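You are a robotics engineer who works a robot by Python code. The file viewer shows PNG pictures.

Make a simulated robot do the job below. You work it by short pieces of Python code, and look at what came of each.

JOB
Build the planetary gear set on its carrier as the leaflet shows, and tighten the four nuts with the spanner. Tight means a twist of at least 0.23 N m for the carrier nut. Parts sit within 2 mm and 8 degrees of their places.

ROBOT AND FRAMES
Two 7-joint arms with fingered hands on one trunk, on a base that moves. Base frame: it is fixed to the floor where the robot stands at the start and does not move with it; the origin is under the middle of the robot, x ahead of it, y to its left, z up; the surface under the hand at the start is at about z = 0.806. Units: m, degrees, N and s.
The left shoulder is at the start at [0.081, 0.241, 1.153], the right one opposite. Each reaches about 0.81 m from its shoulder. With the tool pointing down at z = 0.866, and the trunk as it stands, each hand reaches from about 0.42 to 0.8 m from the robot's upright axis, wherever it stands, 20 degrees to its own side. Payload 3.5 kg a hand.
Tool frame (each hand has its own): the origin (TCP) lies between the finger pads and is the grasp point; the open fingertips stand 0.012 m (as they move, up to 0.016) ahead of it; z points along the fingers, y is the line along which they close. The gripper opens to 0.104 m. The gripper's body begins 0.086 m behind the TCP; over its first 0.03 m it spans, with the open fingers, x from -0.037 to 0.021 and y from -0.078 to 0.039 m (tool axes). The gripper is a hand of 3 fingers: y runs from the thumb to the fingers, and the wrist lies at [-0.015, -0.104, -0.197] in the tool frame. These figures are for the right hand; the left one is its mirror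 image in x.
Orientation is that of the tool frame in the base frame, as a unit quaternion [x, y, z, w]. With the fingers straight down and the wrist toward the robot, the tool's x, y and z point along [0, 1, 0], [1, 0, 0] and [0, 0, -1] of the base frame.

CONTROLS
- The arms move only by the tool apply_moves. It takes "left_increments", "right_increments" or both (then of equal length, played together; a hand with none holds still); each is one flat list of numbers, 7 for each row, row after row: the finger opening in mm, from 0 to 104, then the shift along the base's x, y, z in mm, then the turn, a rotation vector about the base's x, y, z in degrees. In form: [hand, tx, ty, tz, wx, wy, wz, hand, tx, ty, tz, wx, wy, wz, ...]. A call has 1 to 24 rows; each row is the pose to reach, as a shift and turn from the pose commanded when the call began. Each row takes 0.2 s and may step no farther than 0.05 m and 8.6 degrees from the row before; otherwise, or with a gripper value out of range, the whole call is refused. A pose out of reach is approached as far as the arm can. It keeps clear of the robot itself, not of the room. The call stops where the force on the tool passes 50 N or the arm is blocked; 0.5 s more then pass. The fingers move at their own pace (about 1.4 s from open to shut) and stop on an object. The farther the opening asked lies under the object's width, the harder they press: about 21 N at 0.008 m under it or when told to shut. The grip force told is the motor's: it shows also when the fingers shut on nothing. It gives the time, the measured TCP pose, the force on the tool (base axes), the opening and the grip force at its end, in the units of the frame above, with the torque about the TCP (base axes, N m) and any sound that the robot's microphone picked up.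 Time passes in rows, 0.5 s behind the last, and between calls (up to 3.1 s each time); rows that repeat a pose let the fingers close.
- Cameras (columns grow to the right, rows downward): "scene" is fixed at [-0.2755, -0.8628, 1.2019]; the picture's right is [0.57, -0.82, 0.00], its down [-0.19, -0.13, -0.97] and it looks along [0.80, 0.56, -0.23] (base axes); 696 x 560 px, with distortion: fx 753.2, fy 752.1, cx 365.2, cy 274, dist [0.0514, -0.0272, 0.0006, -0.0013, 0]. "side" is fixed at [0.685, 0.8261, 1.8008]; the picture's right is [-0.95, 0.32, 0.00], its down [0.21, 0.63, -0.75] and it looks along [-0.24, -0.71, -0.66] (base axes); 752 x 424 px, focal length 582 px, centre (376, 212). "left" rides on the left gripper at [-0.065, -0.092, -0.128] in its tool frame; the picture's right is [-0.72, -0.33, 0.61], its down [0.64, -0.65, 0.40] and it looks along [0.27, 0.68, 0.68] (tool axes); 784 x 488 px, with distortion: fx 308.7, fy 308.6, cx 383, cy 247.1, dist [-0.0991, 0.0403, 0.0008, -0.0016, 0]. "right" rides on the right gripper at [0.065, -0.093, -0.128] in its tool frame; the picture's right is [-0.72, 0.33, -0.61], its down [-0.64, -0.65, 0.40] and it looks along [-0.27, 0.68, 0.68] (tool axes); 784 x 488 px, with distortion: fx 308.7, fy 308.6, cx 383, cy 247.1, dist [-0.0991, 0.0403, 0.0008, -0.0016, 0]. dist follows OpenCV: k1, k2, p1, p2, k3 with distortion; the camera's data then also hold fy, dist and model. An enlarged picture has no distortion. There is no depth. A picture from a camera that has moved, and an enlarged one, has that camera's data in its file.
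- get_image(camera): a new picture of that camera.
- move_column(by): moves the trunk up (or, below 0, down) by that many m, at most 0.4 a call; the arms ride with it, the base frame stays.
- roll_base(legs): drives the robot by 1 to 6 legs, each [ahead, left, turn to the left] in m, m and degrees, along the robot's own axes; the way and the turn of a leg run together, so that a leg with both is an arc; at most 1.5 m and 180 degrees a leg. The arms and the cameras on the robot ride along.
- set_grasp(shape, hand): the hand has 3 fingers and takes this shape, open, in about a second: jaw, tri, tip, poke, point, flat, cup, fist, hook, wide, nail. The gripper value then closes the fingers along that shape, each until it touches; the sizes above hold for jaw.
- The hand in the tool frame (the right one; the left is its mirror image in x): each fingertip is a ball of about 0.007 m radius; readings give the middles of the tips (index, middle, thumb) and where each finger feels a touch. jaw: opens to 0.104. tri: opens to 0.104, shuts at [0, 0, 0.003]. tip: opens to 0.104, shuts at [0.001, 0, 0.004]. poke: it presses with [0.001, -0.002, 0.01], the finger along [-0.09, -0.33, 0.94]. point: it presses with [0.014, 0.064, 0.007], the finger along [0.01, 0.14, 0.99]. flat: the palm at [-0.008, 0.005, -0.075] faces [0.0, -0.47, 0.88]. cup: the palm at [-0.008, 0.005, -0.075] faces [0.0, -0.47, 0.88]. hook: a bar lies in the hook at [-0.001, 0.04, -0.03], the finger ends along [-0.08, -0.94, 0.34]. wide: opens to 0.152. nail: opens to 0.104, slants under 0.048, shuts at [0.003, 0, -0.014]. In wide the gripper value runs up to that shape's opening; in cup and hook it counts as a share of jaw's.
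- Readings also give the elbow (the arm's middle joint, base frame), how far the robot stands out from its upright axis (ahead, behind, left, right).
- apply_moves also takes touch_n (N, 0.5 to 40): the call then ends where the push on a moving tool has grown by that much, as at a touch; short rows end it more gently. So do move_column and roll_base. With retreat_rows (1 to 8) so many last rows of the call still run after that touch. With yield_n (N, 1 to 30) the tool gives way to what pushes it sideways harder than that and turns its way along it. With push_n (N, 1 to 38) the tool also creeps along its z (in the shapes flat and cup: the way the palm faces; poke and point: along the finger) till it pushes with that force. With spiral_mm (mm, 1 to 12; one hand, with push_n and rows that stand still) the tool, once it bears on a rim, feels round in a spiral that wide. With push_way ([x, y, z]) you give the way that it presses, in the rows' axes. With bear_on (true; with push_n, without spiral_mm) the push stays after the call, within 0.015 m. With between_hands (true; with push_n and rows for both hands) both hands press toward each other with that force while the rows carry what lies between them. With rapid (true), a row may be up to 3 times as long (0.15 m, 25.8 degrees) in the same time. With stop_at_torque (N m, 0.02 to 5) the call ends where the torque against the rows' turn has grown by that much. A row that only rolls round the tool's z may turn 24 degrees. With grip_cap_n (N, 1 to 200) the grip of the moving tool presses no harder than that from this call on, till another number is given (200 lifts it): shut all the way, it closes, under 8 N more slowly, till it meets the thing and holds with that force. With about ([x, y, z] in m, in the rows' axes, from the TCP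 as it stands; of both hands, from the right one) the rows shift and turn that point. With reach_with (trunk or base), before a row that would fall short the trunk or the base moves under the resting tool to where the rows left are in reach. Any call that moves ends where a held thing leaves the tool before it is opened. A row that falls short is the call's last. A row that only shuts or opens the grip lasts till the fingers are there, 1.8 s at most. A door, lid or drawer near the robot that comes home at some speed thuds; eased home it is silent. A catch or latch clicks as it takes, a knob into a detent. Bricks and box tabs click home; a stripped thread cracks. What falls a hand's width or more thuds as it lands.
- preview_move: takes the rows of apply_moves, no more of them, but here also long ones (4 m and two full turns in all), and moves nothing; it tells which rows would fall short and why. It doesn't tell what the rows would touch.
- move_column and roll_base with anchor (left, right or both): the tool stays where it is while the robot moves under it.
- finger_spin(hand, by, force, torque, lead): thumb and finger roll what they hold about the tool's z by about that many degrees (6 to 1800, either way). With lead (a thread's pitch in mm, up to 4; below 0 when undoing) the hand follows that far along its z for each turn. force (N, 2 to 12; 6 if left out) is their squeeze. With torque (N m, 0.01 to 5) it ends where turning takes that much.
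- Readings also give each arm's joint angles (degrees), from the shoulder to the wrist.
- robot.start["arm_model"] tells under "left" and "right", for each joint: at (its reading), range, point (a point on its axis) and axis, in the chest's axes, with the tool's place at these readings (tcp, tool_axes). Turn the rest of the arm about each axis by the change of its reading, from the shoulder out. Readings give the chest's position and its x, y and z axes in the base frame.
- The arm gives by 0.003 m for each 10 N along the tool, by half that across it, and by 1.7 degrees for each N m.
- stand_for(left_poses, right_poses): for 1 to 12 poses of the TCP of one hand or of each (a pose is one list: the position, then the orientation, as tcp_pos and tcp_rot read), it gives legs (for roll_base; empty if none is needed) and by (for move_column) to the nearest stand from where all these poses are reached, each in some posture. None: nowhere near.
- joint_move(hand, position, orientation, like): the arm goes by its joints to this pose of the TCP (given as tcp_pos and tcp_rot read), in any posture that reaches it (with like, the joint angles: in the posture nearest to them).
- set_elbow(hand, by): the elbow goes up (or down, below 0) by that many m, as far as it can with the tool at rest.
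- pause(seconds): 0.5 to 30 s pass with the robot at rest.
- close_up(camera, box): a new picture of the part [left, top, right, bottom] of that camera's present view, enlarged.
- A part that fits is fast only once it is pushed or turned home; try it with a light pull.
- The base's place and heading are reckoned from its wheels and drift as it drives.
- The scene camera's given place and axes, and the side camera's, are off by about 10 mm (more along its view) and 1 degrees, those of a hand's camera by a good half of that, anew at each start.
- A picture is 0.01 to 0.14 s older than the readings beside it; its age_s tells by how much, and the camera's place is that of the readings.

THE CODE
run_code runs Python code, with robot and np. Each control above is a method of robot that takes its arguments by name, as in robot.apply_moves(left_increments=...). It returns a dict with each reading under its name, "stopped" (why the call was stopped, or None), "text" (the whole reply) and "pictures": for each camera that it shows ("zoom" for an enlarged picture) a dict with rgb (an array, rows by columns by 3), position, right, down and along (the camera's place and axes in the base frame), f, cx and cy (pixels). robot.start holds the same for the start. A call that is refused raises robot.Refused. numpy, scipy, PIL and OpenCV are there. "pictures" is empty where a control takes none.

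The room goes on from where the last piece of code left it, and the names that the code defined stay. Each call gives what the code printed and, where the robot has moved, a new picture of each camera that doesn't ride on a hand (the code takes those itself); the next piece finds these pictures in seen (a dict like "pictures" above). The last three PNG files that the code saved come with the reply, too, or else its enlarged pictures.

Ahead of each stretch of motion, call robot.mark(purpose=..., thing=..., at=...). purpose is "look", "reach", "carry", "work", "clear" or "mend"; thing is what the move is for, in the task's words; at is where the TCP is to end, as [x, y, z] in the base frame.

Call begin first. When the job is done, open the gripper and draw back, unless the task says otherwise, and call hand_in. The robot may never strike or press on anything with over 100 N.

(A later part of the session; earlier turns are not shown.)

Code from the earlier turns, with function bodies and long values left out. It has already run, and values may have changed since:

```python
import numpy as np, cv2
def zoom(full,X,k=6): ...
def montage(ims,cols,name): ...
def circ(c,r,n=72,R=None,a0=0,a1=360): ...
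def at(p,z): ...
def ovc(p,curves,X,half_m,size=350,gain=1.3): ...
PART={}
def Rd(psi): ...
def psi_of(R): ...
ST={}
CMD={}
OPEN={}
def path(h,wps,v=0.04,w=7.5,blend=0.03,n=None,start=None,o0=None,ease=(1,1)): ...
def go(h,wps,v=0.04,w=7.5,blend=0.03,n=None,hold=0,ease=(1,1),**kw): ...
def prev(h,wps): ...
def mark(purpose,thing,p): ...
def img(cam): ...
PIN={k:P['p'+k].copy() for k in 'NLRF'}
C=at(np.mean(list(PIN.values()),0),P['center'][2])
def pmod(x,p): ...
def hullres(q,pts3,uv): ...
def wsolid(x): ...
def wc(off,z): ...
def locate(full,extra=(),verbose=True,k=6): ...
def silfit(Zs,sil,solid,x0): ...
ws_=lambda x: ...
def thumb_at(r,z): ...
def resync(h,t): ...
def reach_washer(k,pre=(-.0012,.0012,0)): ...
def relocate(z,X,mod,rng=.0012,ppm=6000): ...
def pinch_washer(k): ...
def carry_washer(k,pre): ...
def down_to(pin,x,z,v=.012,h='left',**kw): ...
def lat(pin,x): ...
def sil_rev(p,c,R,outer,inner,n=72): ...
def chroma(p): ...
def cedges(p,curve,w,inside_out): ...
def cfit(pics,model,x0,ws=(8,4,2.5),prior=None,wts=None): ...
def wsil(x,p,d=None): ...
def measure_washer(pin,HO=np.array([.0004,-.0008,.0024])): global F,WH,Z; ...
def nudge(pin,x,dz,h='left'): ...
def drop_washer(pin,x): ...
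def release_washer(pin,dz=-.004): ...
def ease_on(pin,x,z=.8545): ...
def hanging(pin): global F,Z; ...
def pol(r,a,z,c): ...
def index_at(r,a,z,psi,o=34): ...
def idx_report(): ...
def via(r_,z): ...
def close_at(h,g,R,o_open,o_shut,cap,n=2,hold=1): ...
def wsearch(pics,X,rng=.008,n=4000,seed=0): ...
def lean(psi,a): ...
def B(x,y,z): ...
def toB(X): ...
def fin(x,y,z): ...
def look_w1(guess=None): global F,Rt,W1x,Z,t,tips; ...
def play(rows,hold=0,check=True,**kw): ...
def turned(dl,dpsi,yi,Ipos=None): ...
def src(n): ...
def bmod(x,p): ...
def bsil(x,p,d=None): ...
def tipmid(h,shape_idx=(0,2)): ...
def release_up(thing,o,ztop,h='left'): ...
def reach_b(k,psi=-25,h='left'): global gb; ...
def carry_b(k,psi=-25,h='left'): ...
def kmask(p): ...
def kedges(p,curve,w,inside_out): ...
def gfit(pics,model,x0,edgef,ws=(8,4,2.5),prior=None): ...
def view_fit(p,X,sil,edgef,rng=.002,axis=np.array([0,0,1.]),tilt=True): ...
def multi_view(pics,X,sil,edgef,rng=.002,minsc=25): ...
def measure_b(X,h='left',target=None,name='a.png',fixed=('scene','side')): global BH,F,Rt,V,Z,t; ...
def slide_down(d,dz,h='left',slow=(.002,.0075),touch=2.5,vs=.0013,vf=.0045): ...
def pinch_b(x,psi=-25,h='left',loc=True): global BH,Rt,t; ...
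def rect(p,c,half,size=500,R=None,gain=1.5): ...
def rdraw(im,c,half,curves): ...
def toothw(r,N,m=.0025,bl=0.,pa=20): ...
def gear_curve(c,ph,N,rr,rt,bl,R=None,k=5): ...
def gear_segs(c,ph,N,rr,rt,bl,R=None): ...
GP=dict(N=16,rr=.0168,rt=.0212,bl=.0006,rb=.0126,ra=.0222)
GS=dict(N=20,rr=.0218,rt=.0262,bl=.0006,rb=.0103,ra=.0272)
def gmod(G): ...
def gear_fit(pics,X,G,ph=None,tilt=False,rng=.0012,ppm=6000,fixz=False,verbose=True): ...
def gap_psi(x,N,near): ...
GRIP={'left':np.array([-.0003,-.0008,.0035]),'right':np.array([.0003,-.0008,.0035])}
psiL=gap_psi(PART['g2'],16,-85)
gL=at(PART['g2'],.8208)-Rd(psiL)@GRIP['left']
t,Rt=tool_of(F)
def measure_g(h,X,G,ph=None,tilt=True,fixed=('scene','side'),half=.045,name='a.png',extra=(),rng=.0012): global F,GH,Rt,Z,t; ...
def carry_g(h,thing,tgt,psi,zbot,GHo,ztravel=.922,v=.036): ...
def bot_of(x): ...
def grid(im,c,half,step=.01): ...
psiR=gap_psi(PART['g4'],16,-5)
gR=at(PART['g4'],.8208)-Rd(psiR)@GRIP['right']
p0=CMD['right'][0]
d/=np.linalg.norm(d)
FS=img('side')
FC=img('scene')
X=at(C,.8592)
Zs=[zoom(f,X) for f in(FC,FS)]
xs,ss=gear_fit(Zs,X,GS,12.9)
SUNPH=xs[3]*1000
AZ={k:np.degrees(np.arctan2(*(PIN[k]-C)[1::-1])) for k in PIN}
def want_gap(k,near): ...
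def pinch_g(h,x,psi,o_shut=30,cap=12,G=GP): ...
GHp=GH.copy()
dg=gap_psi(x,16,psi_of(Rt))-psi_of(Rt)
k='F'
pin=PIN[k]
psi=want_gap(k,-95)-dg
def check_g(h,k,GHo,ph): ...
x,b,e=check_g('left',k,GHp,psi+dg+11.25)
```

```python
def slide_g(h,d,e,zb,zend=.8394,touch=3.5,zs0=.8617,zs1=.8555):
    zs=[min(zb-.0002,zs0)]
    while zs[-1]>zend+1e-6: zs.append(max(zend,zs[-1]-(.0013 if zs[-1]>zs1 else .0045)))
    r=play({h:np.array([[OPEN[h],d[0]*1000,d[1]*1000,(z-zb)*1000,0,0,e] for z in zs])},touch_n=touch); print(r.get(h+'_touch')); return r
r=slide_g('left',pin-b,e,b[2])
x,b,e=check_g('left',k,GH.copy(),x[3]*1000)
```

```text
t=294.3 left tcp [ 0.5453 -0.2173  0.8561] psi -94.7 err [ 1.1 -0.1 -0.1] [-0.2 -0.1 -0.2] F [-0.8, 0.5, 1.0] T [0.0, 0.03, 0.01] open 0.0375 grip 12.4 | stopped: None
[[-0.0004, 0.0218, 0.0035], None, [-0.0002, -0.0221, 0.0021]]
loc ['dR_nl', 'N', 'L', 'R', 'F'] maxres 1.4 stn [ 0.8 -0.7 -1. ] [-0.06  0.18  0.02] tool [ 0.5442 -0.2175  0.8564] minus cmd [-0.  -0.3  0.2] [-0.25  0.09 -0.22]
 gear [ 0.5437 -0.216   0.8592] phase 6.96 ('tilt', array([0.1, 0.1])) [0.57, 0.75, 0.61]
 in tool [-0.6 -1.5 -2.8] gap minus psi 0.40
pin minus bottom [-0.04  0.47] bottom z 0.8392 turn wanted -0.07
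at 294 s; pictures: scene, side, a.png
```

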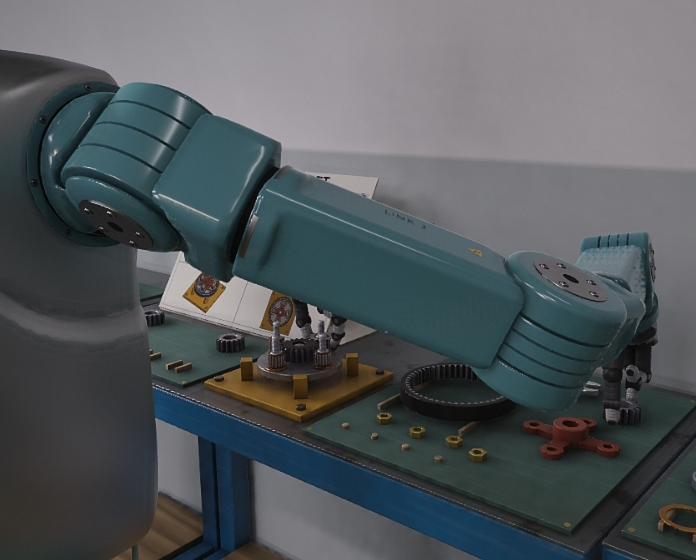

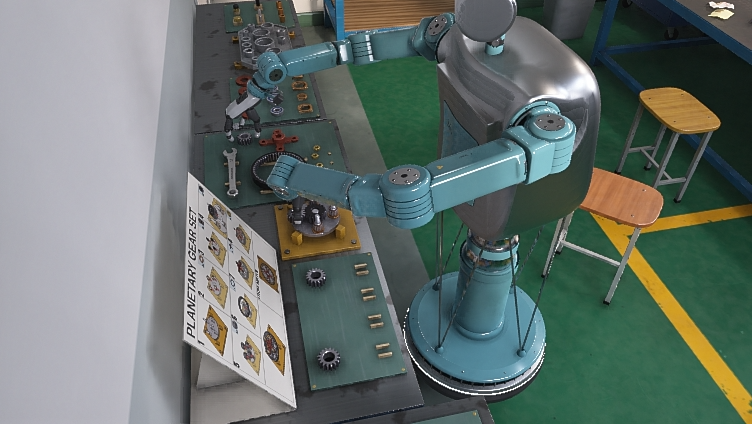

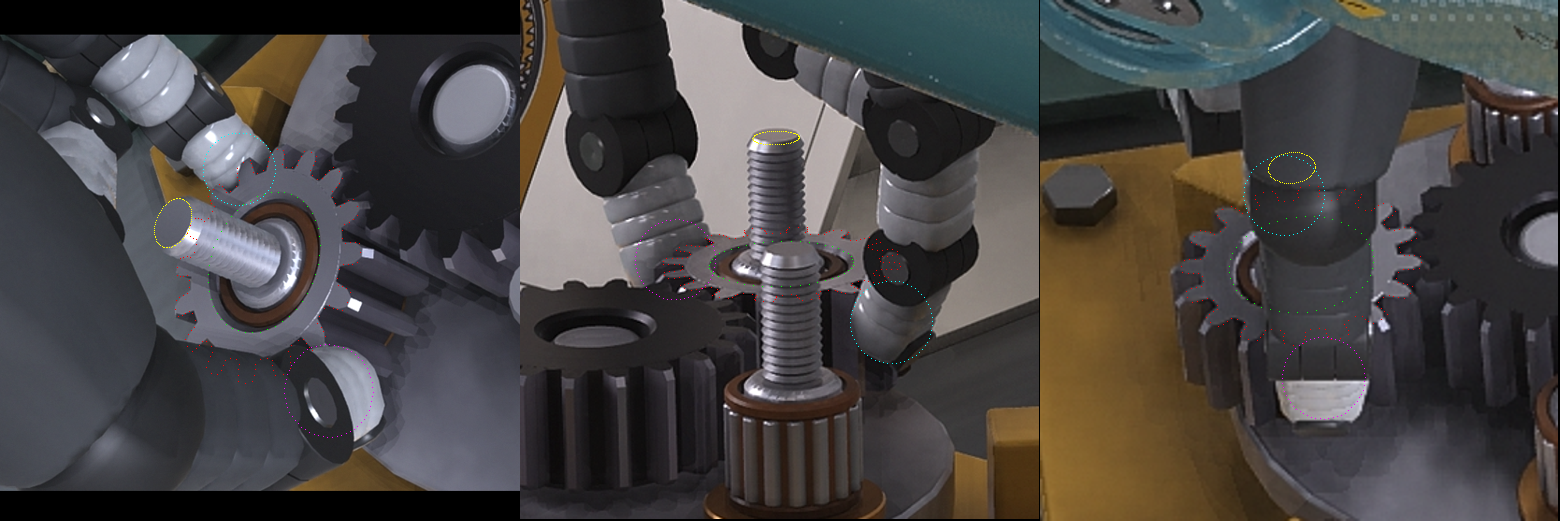

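```python
def reach_g(h,k,near,ztravel=.915):
    global gg
    psi=gap_psi(PART[k],16,near); gg=at(PART[k],.8208)-Rd(psi)@GRIP[h]; p0=CMD[h][0]
    mark('reach','planet gear',gg)
    d=at(gg,0)-at(p0,0); L_=np.linalg.norm(d); d/=L_; ps0=psi_of(CMD[h][1])
    r=go(h,[(at(p0,ztravel),None,None),(at(p0,ztravel)+d*max(.11,.5*L_),ps0+(psi-ps0)*min(.8,max(.11,.5*L_)/L_),None),(at(gg,.885),psi,58),(gg,psi,58)],v=.04,blend=.03)
    return psi,measure_g(h,PART[k],GP,PART[k][3]*1000,tilt=False)
def survey():
    global FS,FC,SUNPH,PH
    FS=img('side'); FC=img('scene'); X=at(C,.8592); Zs=[zoom(f,X) for f in(FC,FS)]
    xs,ss=gear_fit(Zs,X,GS,SUNPH,rng=.0004); SUNPH=xs[3]*1000; print('sun off',((xs[:3]-X)*1000).round(2)); cur=gmod(GS)(xs,None); PH={}
    for k in PLACED:
        Xp=at(PIN[k],.8592); x,ss=gear_fit(Zs,Xp,GP,want_gap(k,0)+11.25,rng=.0004); g=gap_psi(x,16,0); PH[k]=x; cur+=gmod(GP)(x,None)
        print(k,'off',((x[:3]-Xp)*1000).round(2),'gap minus ideal %.2f'%(g-want_gap(k,g)))
    montage([ovc(z,cur,X,.075,size=640) for z in Zs],2,'b.png')
PLACED=['F']
release_up('planet gear',55,.915)
psiL,x=reach_g('left','g3',-85)
survey()
```

```text
t=295.8 left tcp [ 0.5446 -0.2173  0.8556] psi -94.7 err [ 0.4  0.2 -0.8] [-0.1 -0.1 -0.2] F [0.4, 0.0, -0.5] T [0.02, 0.0, -0.04] open 0.055 grip 0.0 | stopped: None
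t=299.5 left tcp [0.5665 0.1827 0.8247] psi -78.2 err [1.  2.5 0.4] [ 0.1 -0.2 -0.2] F [-0.1, -0.2, -0.2] T [-0.02, -0.01, 0.0] open 0.0562 grip 0.1 | stopped: None
loc ['dL_nl', 'dL_fr', 'dL_fl'] maxres 0.1 stn [-0.2  0.1 -0.3] [-0.05  0.01  0.04] tool [0.5659 0.1821 0.8242] minus cmd [ 0.4  1.9 -0.1] [ 0.11 -0.04 -0.23]
 gear [0.5649 0.1809 0.8263] phase 0.75  [0.75, 0.68, 0.44]
 in tool [-1.2  0.9 -2. ] gap minus psi 0.23
 gear [ 0.4988 -0.2114  0.8593] phase 12.42  [0.93, 0.7]
sun off [-0.04  0.16  0.07]
 gear [ 0.5439 -0.2161  0.8592] phase 6.97  [0.88, 0.91]
F off [ 0.28 -0.63 -0.05] gap minus ideal -0.01
at 299 s; pictures: scene, side, a.png, b.png
```

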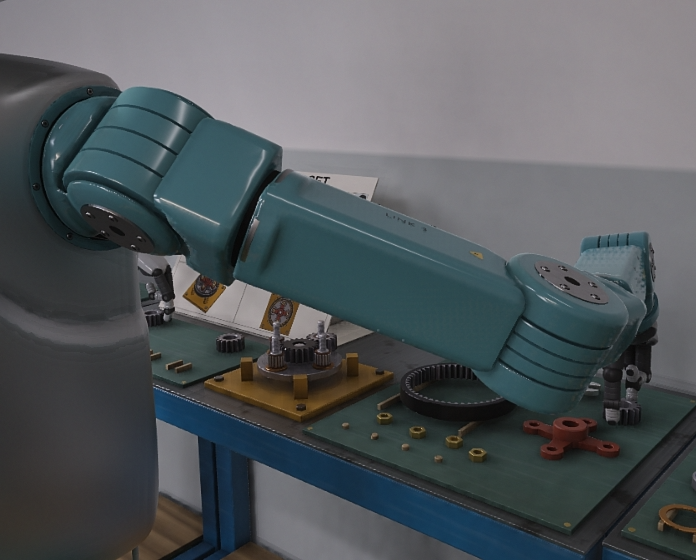

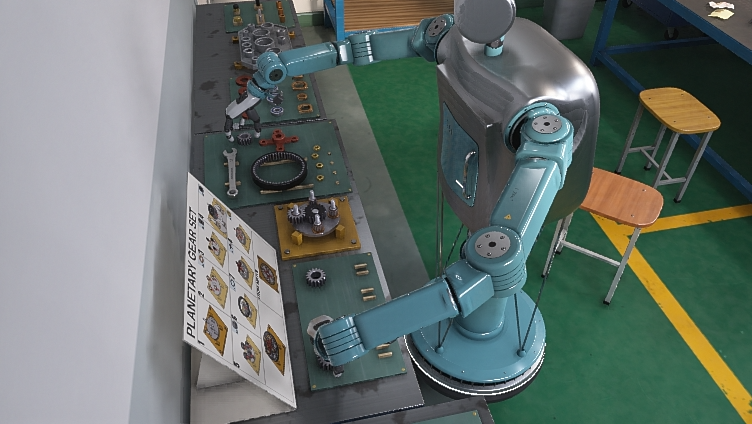

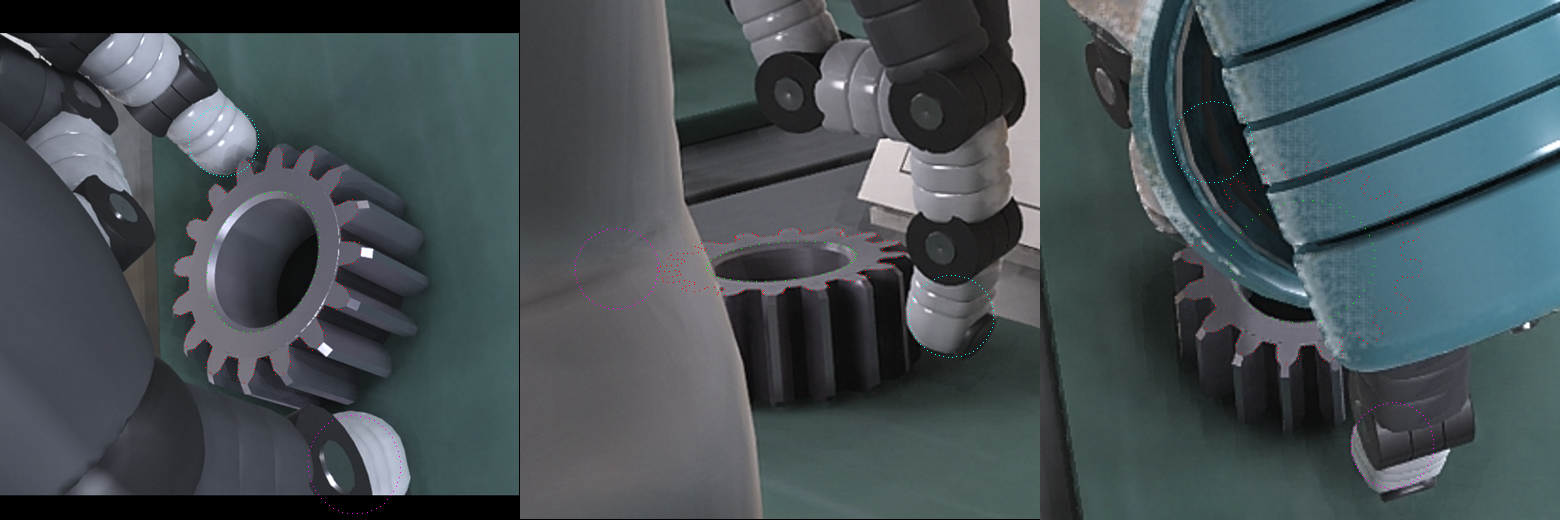

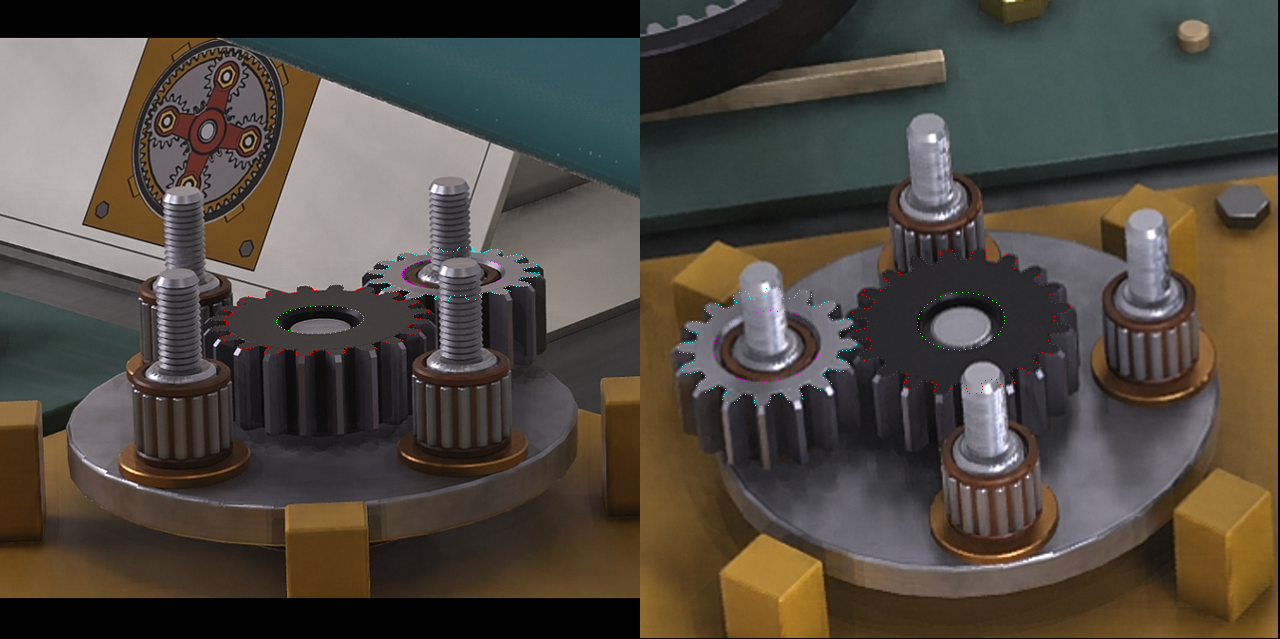

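```python
x=pinch_g('left',PART['g3'],psiL)
assert ST['left_finger_force']>6 and .035<ST['left_opening']<.043
GHp=GH+[0,-.0005,-.001]; dg=gap_psi(x,16,psi_of(Rt))-psi_of(Rt); k='N'; pin=PIN[k]; psi=want_gap(k,-95)-dg; print(psi)
r=carry_g('left','planet gear',pin,psi,.8635,GHp)
x,b,e=check_g('left',k,GHp,psi+dg+11.25)
```

```text
corr [-0.4 -1.9  0.1]
t=301.0 left tcp [0.5661 0.1794 0.8241] psi -78.2 err [ 0.6 -0.8 -0.2] [ 0.1 -0.2 -0.2] F [0.2, 0.2, 0.8] T [0.02, 0.0, -0.05] open 0.0371 grip 11.8 | stopped: None
[[0.0, 0.0252, 0.0041], [0.0083, -0.0032, -0.0543], [0.0001, -0.0274, 0.0029]] [[0.0, 0.0215, 0.0042], None, [-0.0009, -0.0224, 0.0032]]
loc ['dL_nl', 'dL_fr', 'dL_fl'] maxres 0.1 stn [-0.9 -0.6 -0.4] [-0.1   0.02 -0.05] tool [0.5652 0.1802 0.8238] minus cmd [-0.3  0.  -0.5] [ 0.18 -0.1  -0.22]
 gear [0.565  0.1809 0.8263] phase 1.29 ('tilt', array([0.2, 0.2])) [0.64, 0.61, 0.4]
 in tool [-0.1 -0.8 -2.6] gap minus psi 0.76
-95.21840172091768
t=305.5 left tcp [ 0.4549 -0.2094  0.8794] psi -95.2 err [ 0.9 -0.6 -0.5] [0.4 0.2 0.1] F [0.4, -0.7, -1.3] T [0.01, -0.02, -0.01] open 0.0364 grip 12.3 | stopped: None
[[0.0, 0.0252, 0.0041], [0.0086, -0.0016, -0.0595], [0.0009, -0.025, 0.0034]] [[-0.0004, 0.0221, 0.0042], None, [0.0012, -0.0231, 0.0025]]
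loc ['dR_nl', 'N', 'L', 'F'] maxres 0.6 stn [-0.7 -1.2 -0.7] [-0.1   0.1  -0.08] tool [ 0.4541 -0.2099  0.8798] minus cmd [ 0.2 -1.1 -0.1] [ 0.26  0.24 -0.03]
 gear [ 0.4546 -0.2089  0.883 ] phase 5.37 ('tilt', array([ 0.2, -0.3])) [0.56, 0.69, 0.54]
 in tool [ 0.4 -1.1 -3.2] gap minus psi -0.62
pin minus bottom [-0.74  1.25] bottom z 0.8630 turn wanted 1.42
at 306 s; pictures: scene, side, a.png
```

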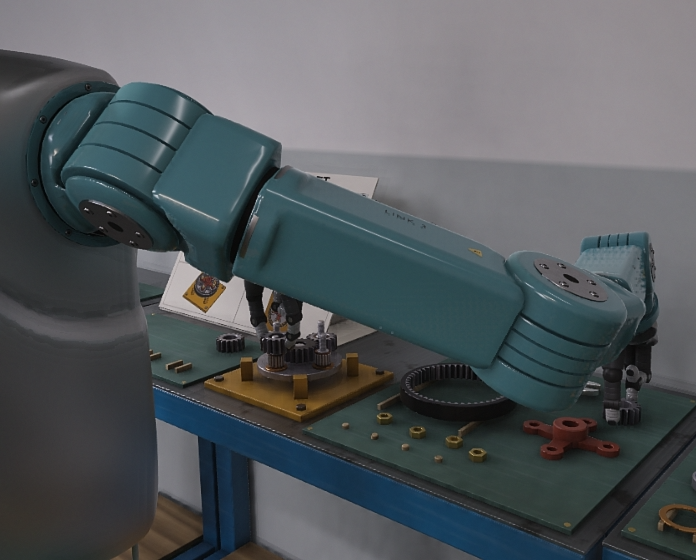

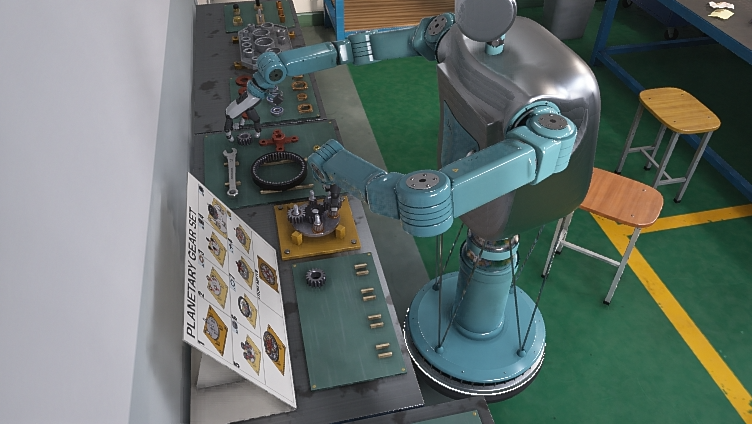

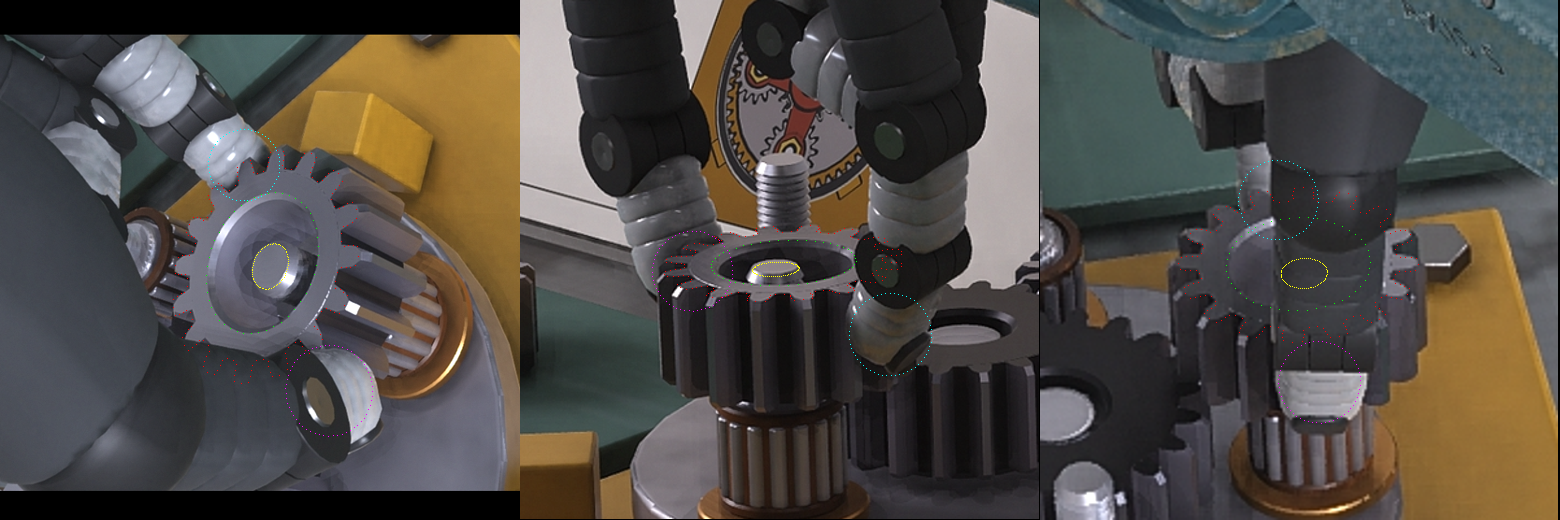

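```python
r=slide_g('left',pin-b,e,b[2],zs0=.8622)
x,b,e=check_g('left',k,GH.copy(),x[3]*1000+e)
```

```text
t=308.1 left tcp [ 0.455  -0.2082  0.8562] psi -93.8 err [1.6 0.5 0. ] [ 0.5 -0.   0. ] F [0.7, 2.9, -0.5] T [0.01, -0.02, -0.03] open 0.0367 grip 12.1 | stopped: None
[[-0.0001, 0.0218, 0.0034], None, [-0.0001, -0.023, 0.0028]]
loc ['dR_nl', 'N', 'L', 'F'] maxres 0.7 stn [ 0.1 -0.2 -1.7] [-0.12  0.05 -0.01] tool [ 0.4538 -0.2096  0.8565] minus cmd [ 0.4 -0.9  0.3] [0.31 0.16 0.07]
 gear [ 0.4536 -0.2081  0.8594] phase 7.98 ('tilt', array([ 0.1, -0. ])) [0.6, 0.76, 0.56]
 in tool [-0.2 -1.5 -2.9] gap minus psi 0.46
pin minus bottom [0.34 0.5 ] bottom z 0.8394 turn wanted -1.19
at 308 s; pictures: scene, side, a.png
```

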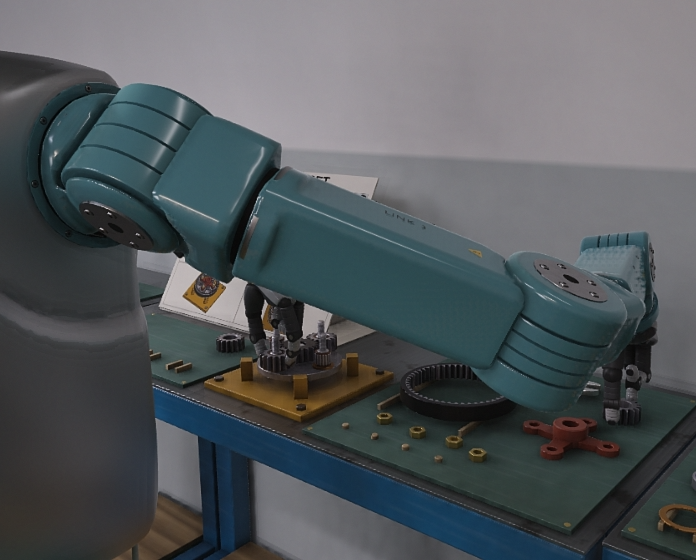

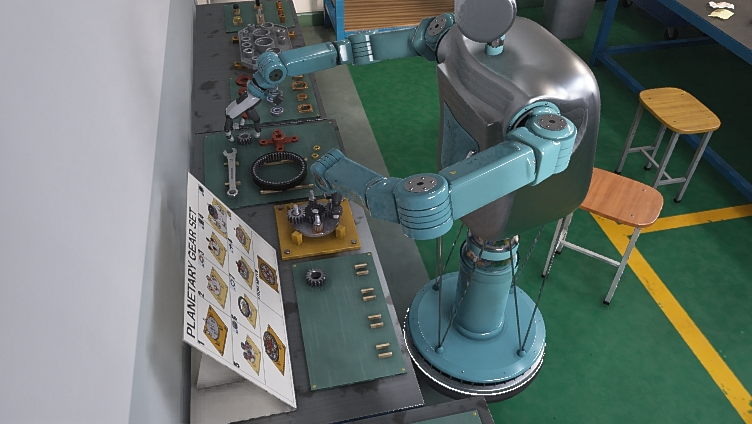

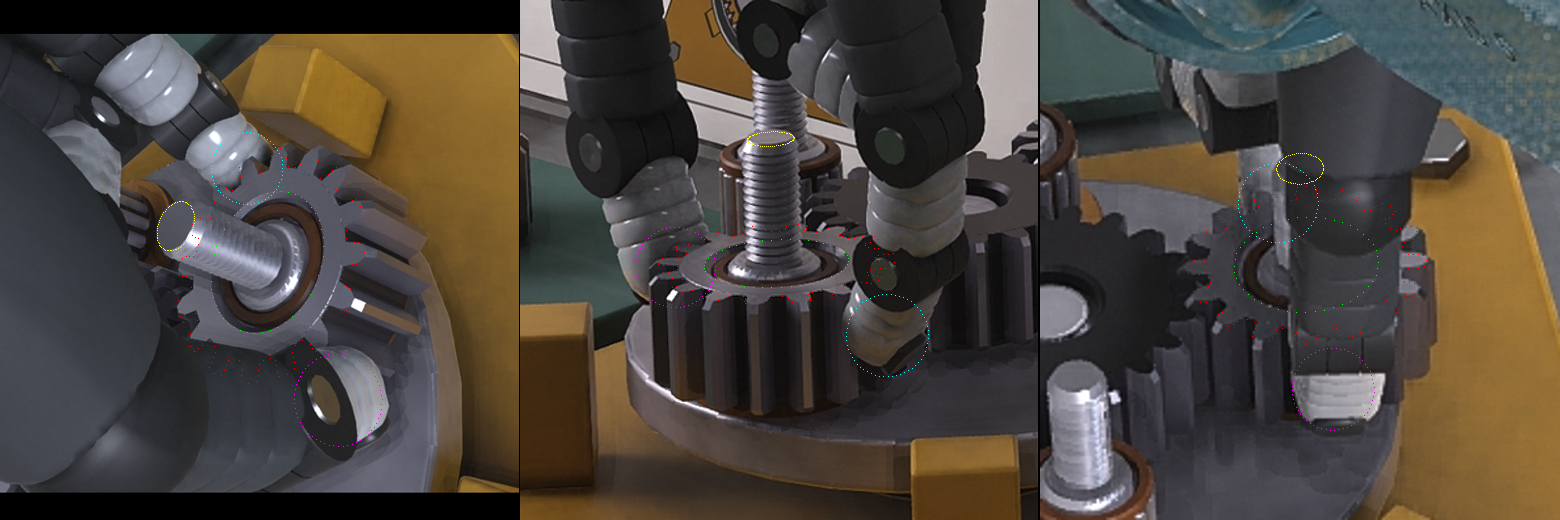

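```python
def centre_release(h,d,e,o=55,thing='planet gear',dz=0):
    mark('clear',thing,at(CMD[h][0],.915))
    row=[d[0]*1000,d[1]*1000,dz*1000,0,0,e]
    return play({h:np.array([[OPEN[h],*row],[o,*row]])})
centre_release('left',[.0002,.0010],-1.0); PLACED.append('N')
psiL,x=reach_g('left','g1',-27)
survey()
```

```text
t=309.8 left tcp [ 0.455 -0.208  0.856] psi -94.7 err [ 1.   0.6 -0.5] [ 0.5 -0.   0.1] F [0.1, -0.1, -0.6] T [0.0, 0.02, 0.0] open 0.0545 grip 0.1 | stopped: None
t=313.3 left tcp [ 0.5417 -0.0345  0.826 ] psi -27.7 err [0.6 0.9 1.7] [ 0.5  0.1 -0.2] F [0.4, -0.5, 1.0] T [-0.01, 0.01, -0.01] open 0.0569 grip 0.1 | stopped: None
loc ['dL_fr'] maxres 0.0 stn [-0.6 -0.3 -0.5] [-0.    0.03 -0.01] tool [ 0.5416 -0.0344  0.8242] minus cmd [ 0.5  1.  -0.1] [ 0.35  0.17 -0.24]
 gear [ 0.5402 -0.0355  0.8262] phase 6.16  [0.72, 0.96, 0.84]
 in tool [-1.6 -0.8 -2. ] gap minus psi 0.18
 gear [ 0.4987 -0.2116  0.8593] phase 12.75  [0.92, 0.68]
sun off [-0.1  -0.02  0.08]
 gear [ 0.5439 -0.2161  0.8592] phase 6.99  [0.88, 0.9]
F off [ 0.29 -0.62 -0.05] gap minus ideal 0.42
 gear [ 0.4536 -0.2083  0.8591] phase 6.34  [0.93, 0.88]
N off [-0.39 -0.69 -0.06] gap minus ideal -0.04
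at 313 s; pictures: scene, side, a.png, b.png
```

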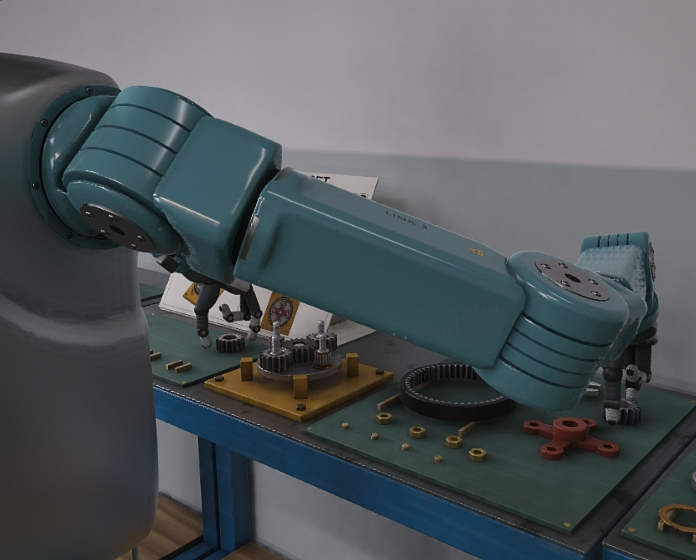

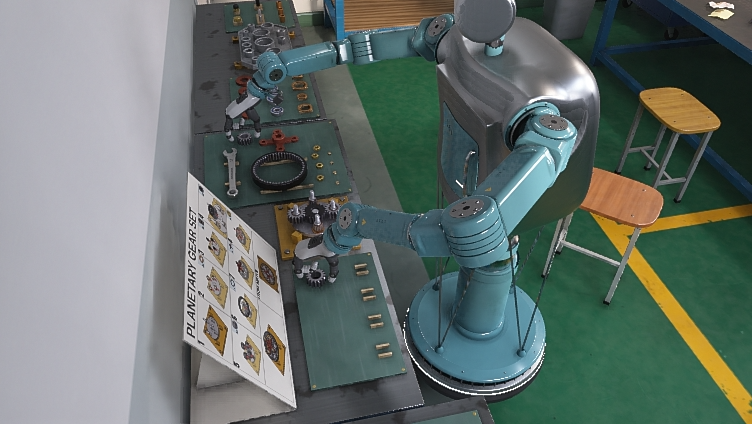

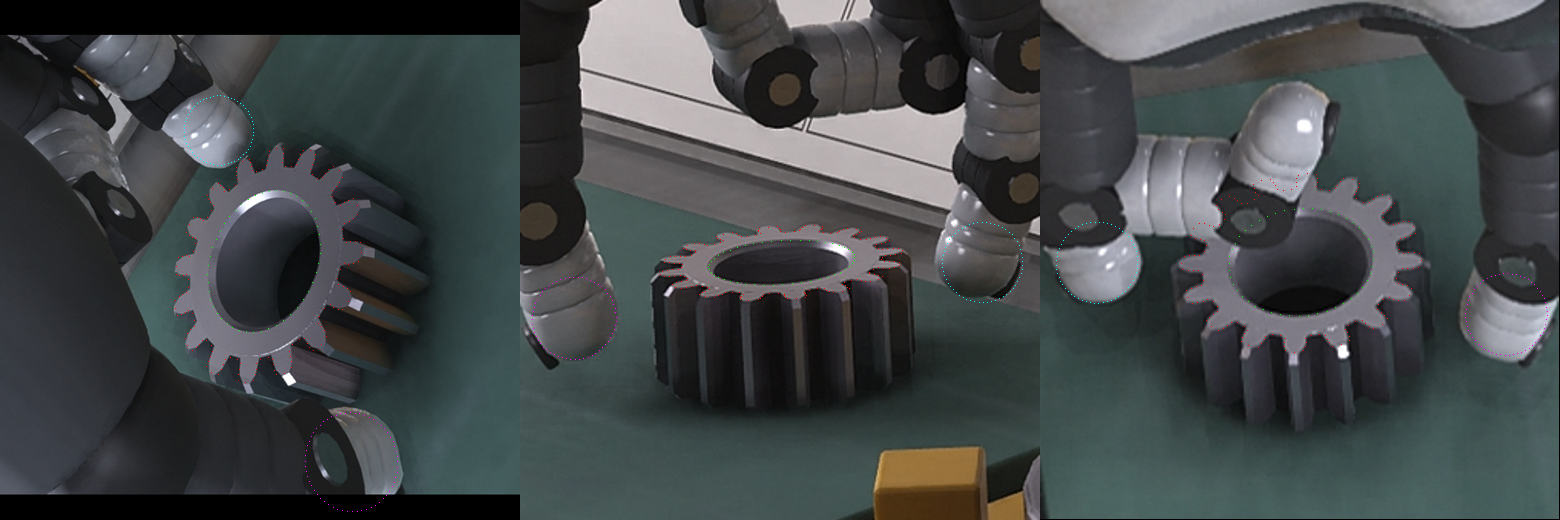

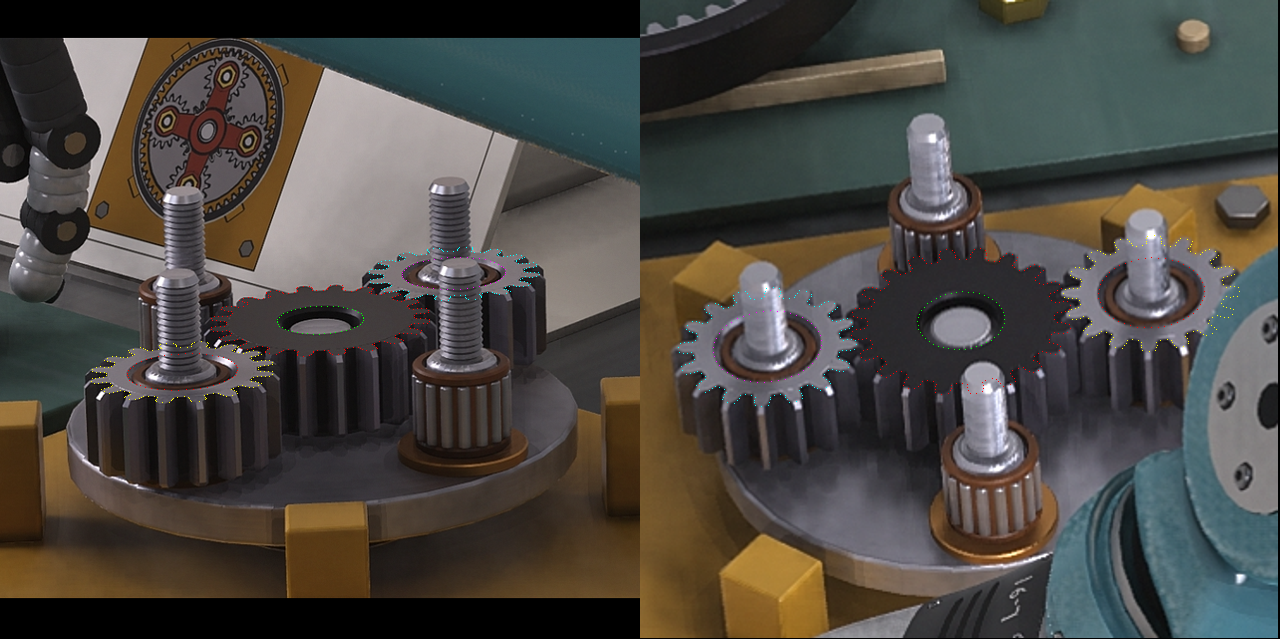

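```python
print(prev('left',[(at(gg,.92),-25),(at(PIN['L'],.92),-5),(at(PIN['L'],.856),-5)])['text'][:200])
x=pinch_g('left',PART['g1'],psiL)
assert ST['left_finger_force']>6 and .035<ST['left_opening']<.043
GHp=GH+[0,-.0005,-.001]; dg=.2; k='L'; pin=PIN[k]; psi=want_gap(k,-5)-dg; print(psi)
r=carry_g('left','planet gear',pin,psi,.8635,GHp)
x,b,e=check_g('left',k,GHp,psi+dg+11.25)
```

```text
every row is in reach
left fingertips at the last pose, as now bent (base frame): [[0.539, -0.17, 0.853], [0.5, -0.158, 0.904], [0.466, -0.164, 0.854]]
corr [-0.5 -1.   0.1]
t=314.9 left tcp [ 0.5414 -0.0349  0.8255] psi -27.7 err [0.3 0.5 1.2] [ 0.5  0.1 -0.2] F [-0.4, -0.8, -0.2] T [-0.01, 0.0, 0.0] open 0.0398 grip 5.2 | stopped: None
[[0.0001, 0.0248, 0.0042], [0.0087, -0.0044, -0.0561], [-0.0001, -0.0262, 0.0025]] [[0.0004, 0.0215, 0.0044], None, [0.0001, -0.0219, 0.0031]]
loc ['dL_fr'] maxres 0.0 stn [-0.5 -0.2 -0.5] [-0.    0.02 -0.01] tool [ 0.5413 -0.0347  0.8238] minus cmd [ 0.3  0.7 -0.5] [ 0.35  0.17 -0.26]
 gear [ 0.54   -0.0344  0.8262] phase 5.77 ('tilt', array([-0. ,  0.2])) [0.68, 0.94, 0.82]
 in tool [-0.3 -1.4 -2.5] gap minus psi -0.18
Traceback (most recent call last):
  File "code144", line 3, in <module>
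    assert ST['left_finger_force']>6 and .035<ST['left_opening']<.043
           ^^^^^^^^^^^^^^^^^^^^^^^^^^^^^^^^^^^^^^^^^^^^^^^^^^^^^^^^^^
AssertionError
at 315 s; pictures: scene, side, a.png
```

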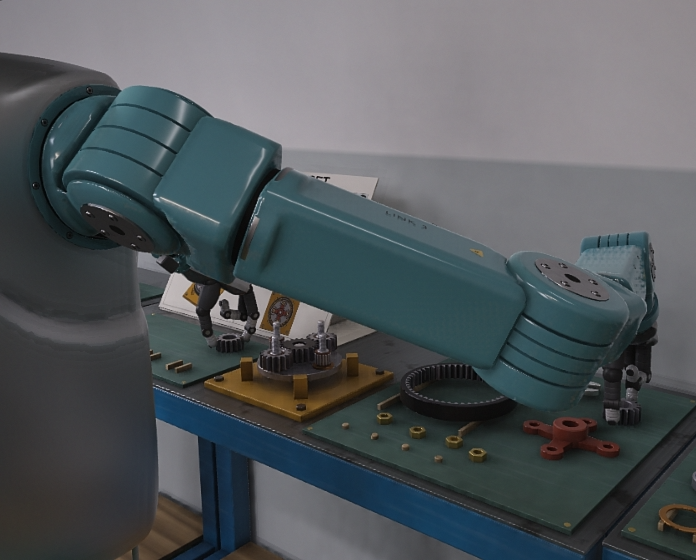

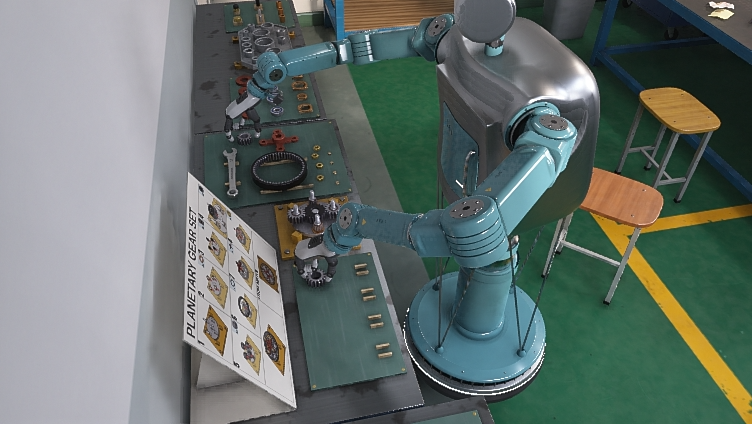

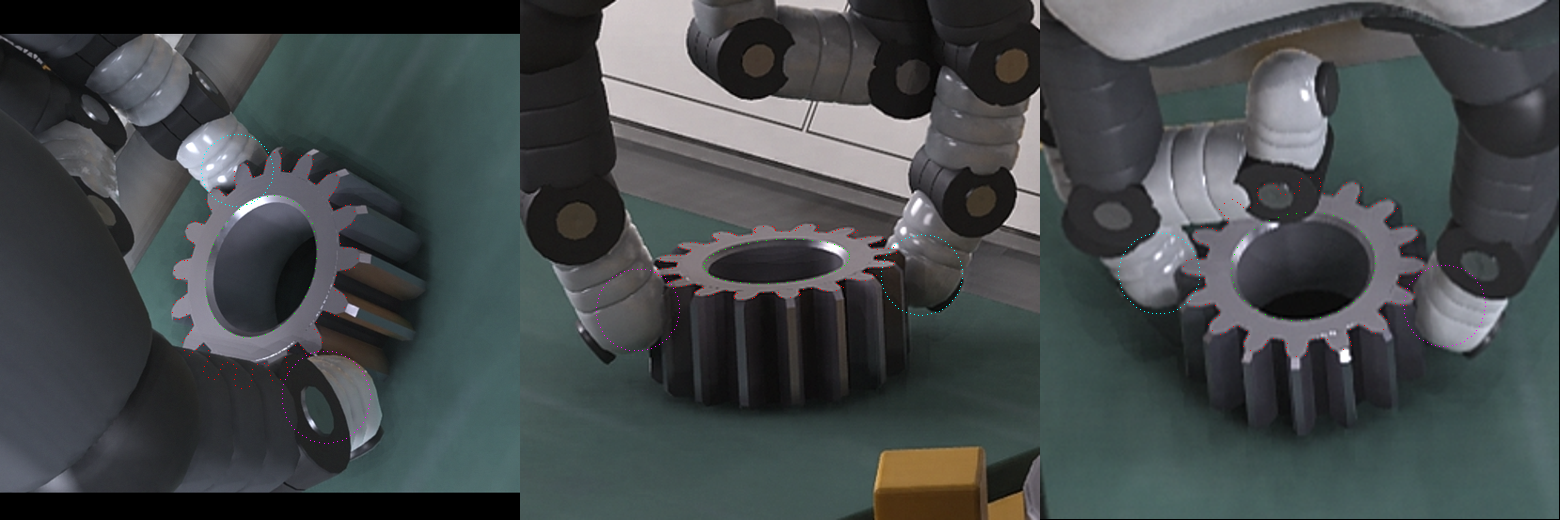

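```python
GHp=np.array([-.0003,-.0014,-.0031]); dg=.1; k='L'; pin=PIN[k]; psi=want_gap(k,-5)-dg; print(psi)
r=carry_g('left','planet gear',pin,psi,.8635,GHp)
x,b,e=check_g('left',k,GHp,psi+dg+11.25)
```

```text
-5.041616232223566
t=318.1 left tcp [ 0.5043 -0.169   0.8801] psi -5.3 err [ 0.  -2.4 -0.3] [ 0.2  0.3 -0.2] F [0.2, 0.1, -0.7] T [0.01, 0.03, -0.01] open 0.0373 grip 11.9 | stopped: None
[[-0.0006, 0.0256, 0.0041], [0.0089, -0.0018, -0.0576], [-0.0001, -0.0262, 0.0025]] [[-0.0016, 0.0224, 0.0032], None, [0.0001, -0.0224, 0.0028]]
loc ['dL_fr', 'N', 'L', 'R', 'F'] maxres 0.8 stn [-0.3 -1.1 -0.9] [ 0.03 -0.03 -0.01] tool [ 0.5042 -0.1679  0.8804] minus cmd [-0.  -1.2 -0. ] [ 0.14  0.26 -0.21]
 gear [ 0.503  -0.1684  0.8827] phase 5.36 ('tilt', array([-0.4,  0.6])) [0.62, 0.8, 0.87]
 in tool [-0.7 -1.2 -2.3] gap minus psi -0.64
pin minus bottom [0.05 1.76] bottom z 0.8627 turn wanted 0.95
at 318 s; pictures: scene, side, a.png
```

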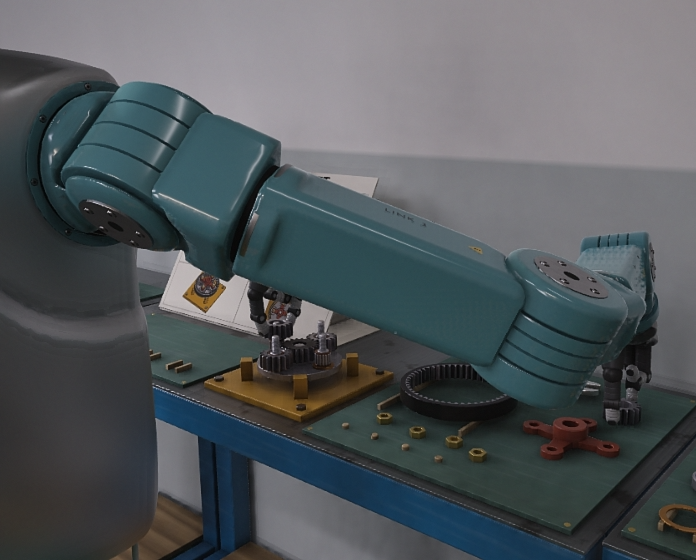

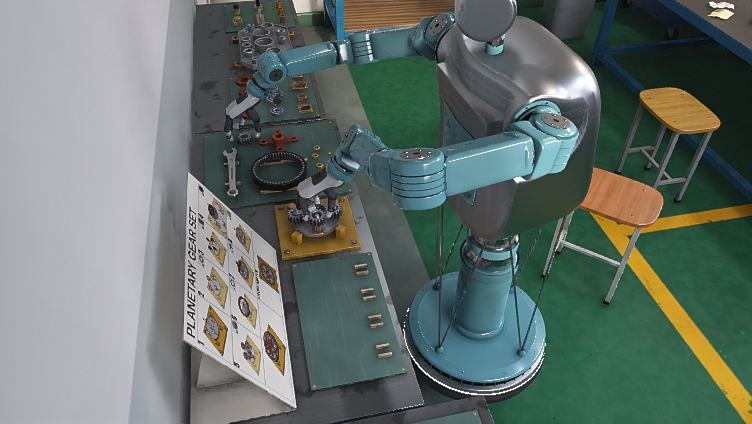

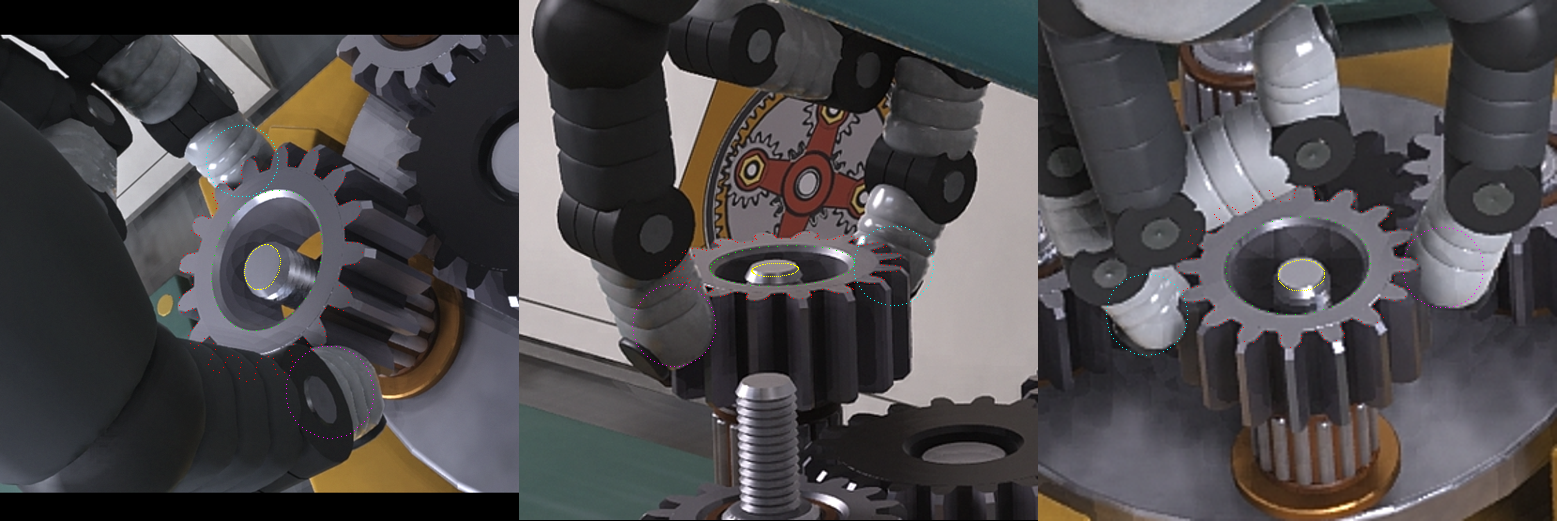

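```python
r=slide_g('left',pin-b+[0,.0002,0],e*.7,b[2],zs0=.8624)
x,b,e=check_g('left',k,GH.copy(),x[3]*1000+e)
```

```text
t=320.7 left tcp [ 0.5043 -0.1658  0.8581] psi -4.4 err [0.  0.1 1. ] [0.1 0.4 0. ] F [0.9, 0.1, -1.7] T [-0.02, 0.01, 0.02] open 0.0373 grip 12.0 | stopped: None
[[-0.0011, 0.0225, 0.0039], None, [-0.0005, -0.0222, 0.004]]
loc ['dR_fl', 'N', 'L', 'R', 'F'] maxres 0.5 stn [ 0.9  0.5 -0.9] [-0.05 -0.04  0.02] tool [ 0.504  -0.1654  0.857 ] minus cmd [-0.3  0.5 -0.1] [ 0.05  0.3  -0.11]
 gear [ 0.5027 -0.1661  0.8593] phase 6.55 ('tilt', array([-0.5,  0.6])) [0.6, 0.64, 0.84]
 in tool [-0.8 -1.2 -2.3] gap minus psi -0.21
pin minus bottom [ 0.36 -0.52] bottom z 0.8393 turn wanted -0.24
at 321 s; pictures: scene, side, a.png
```

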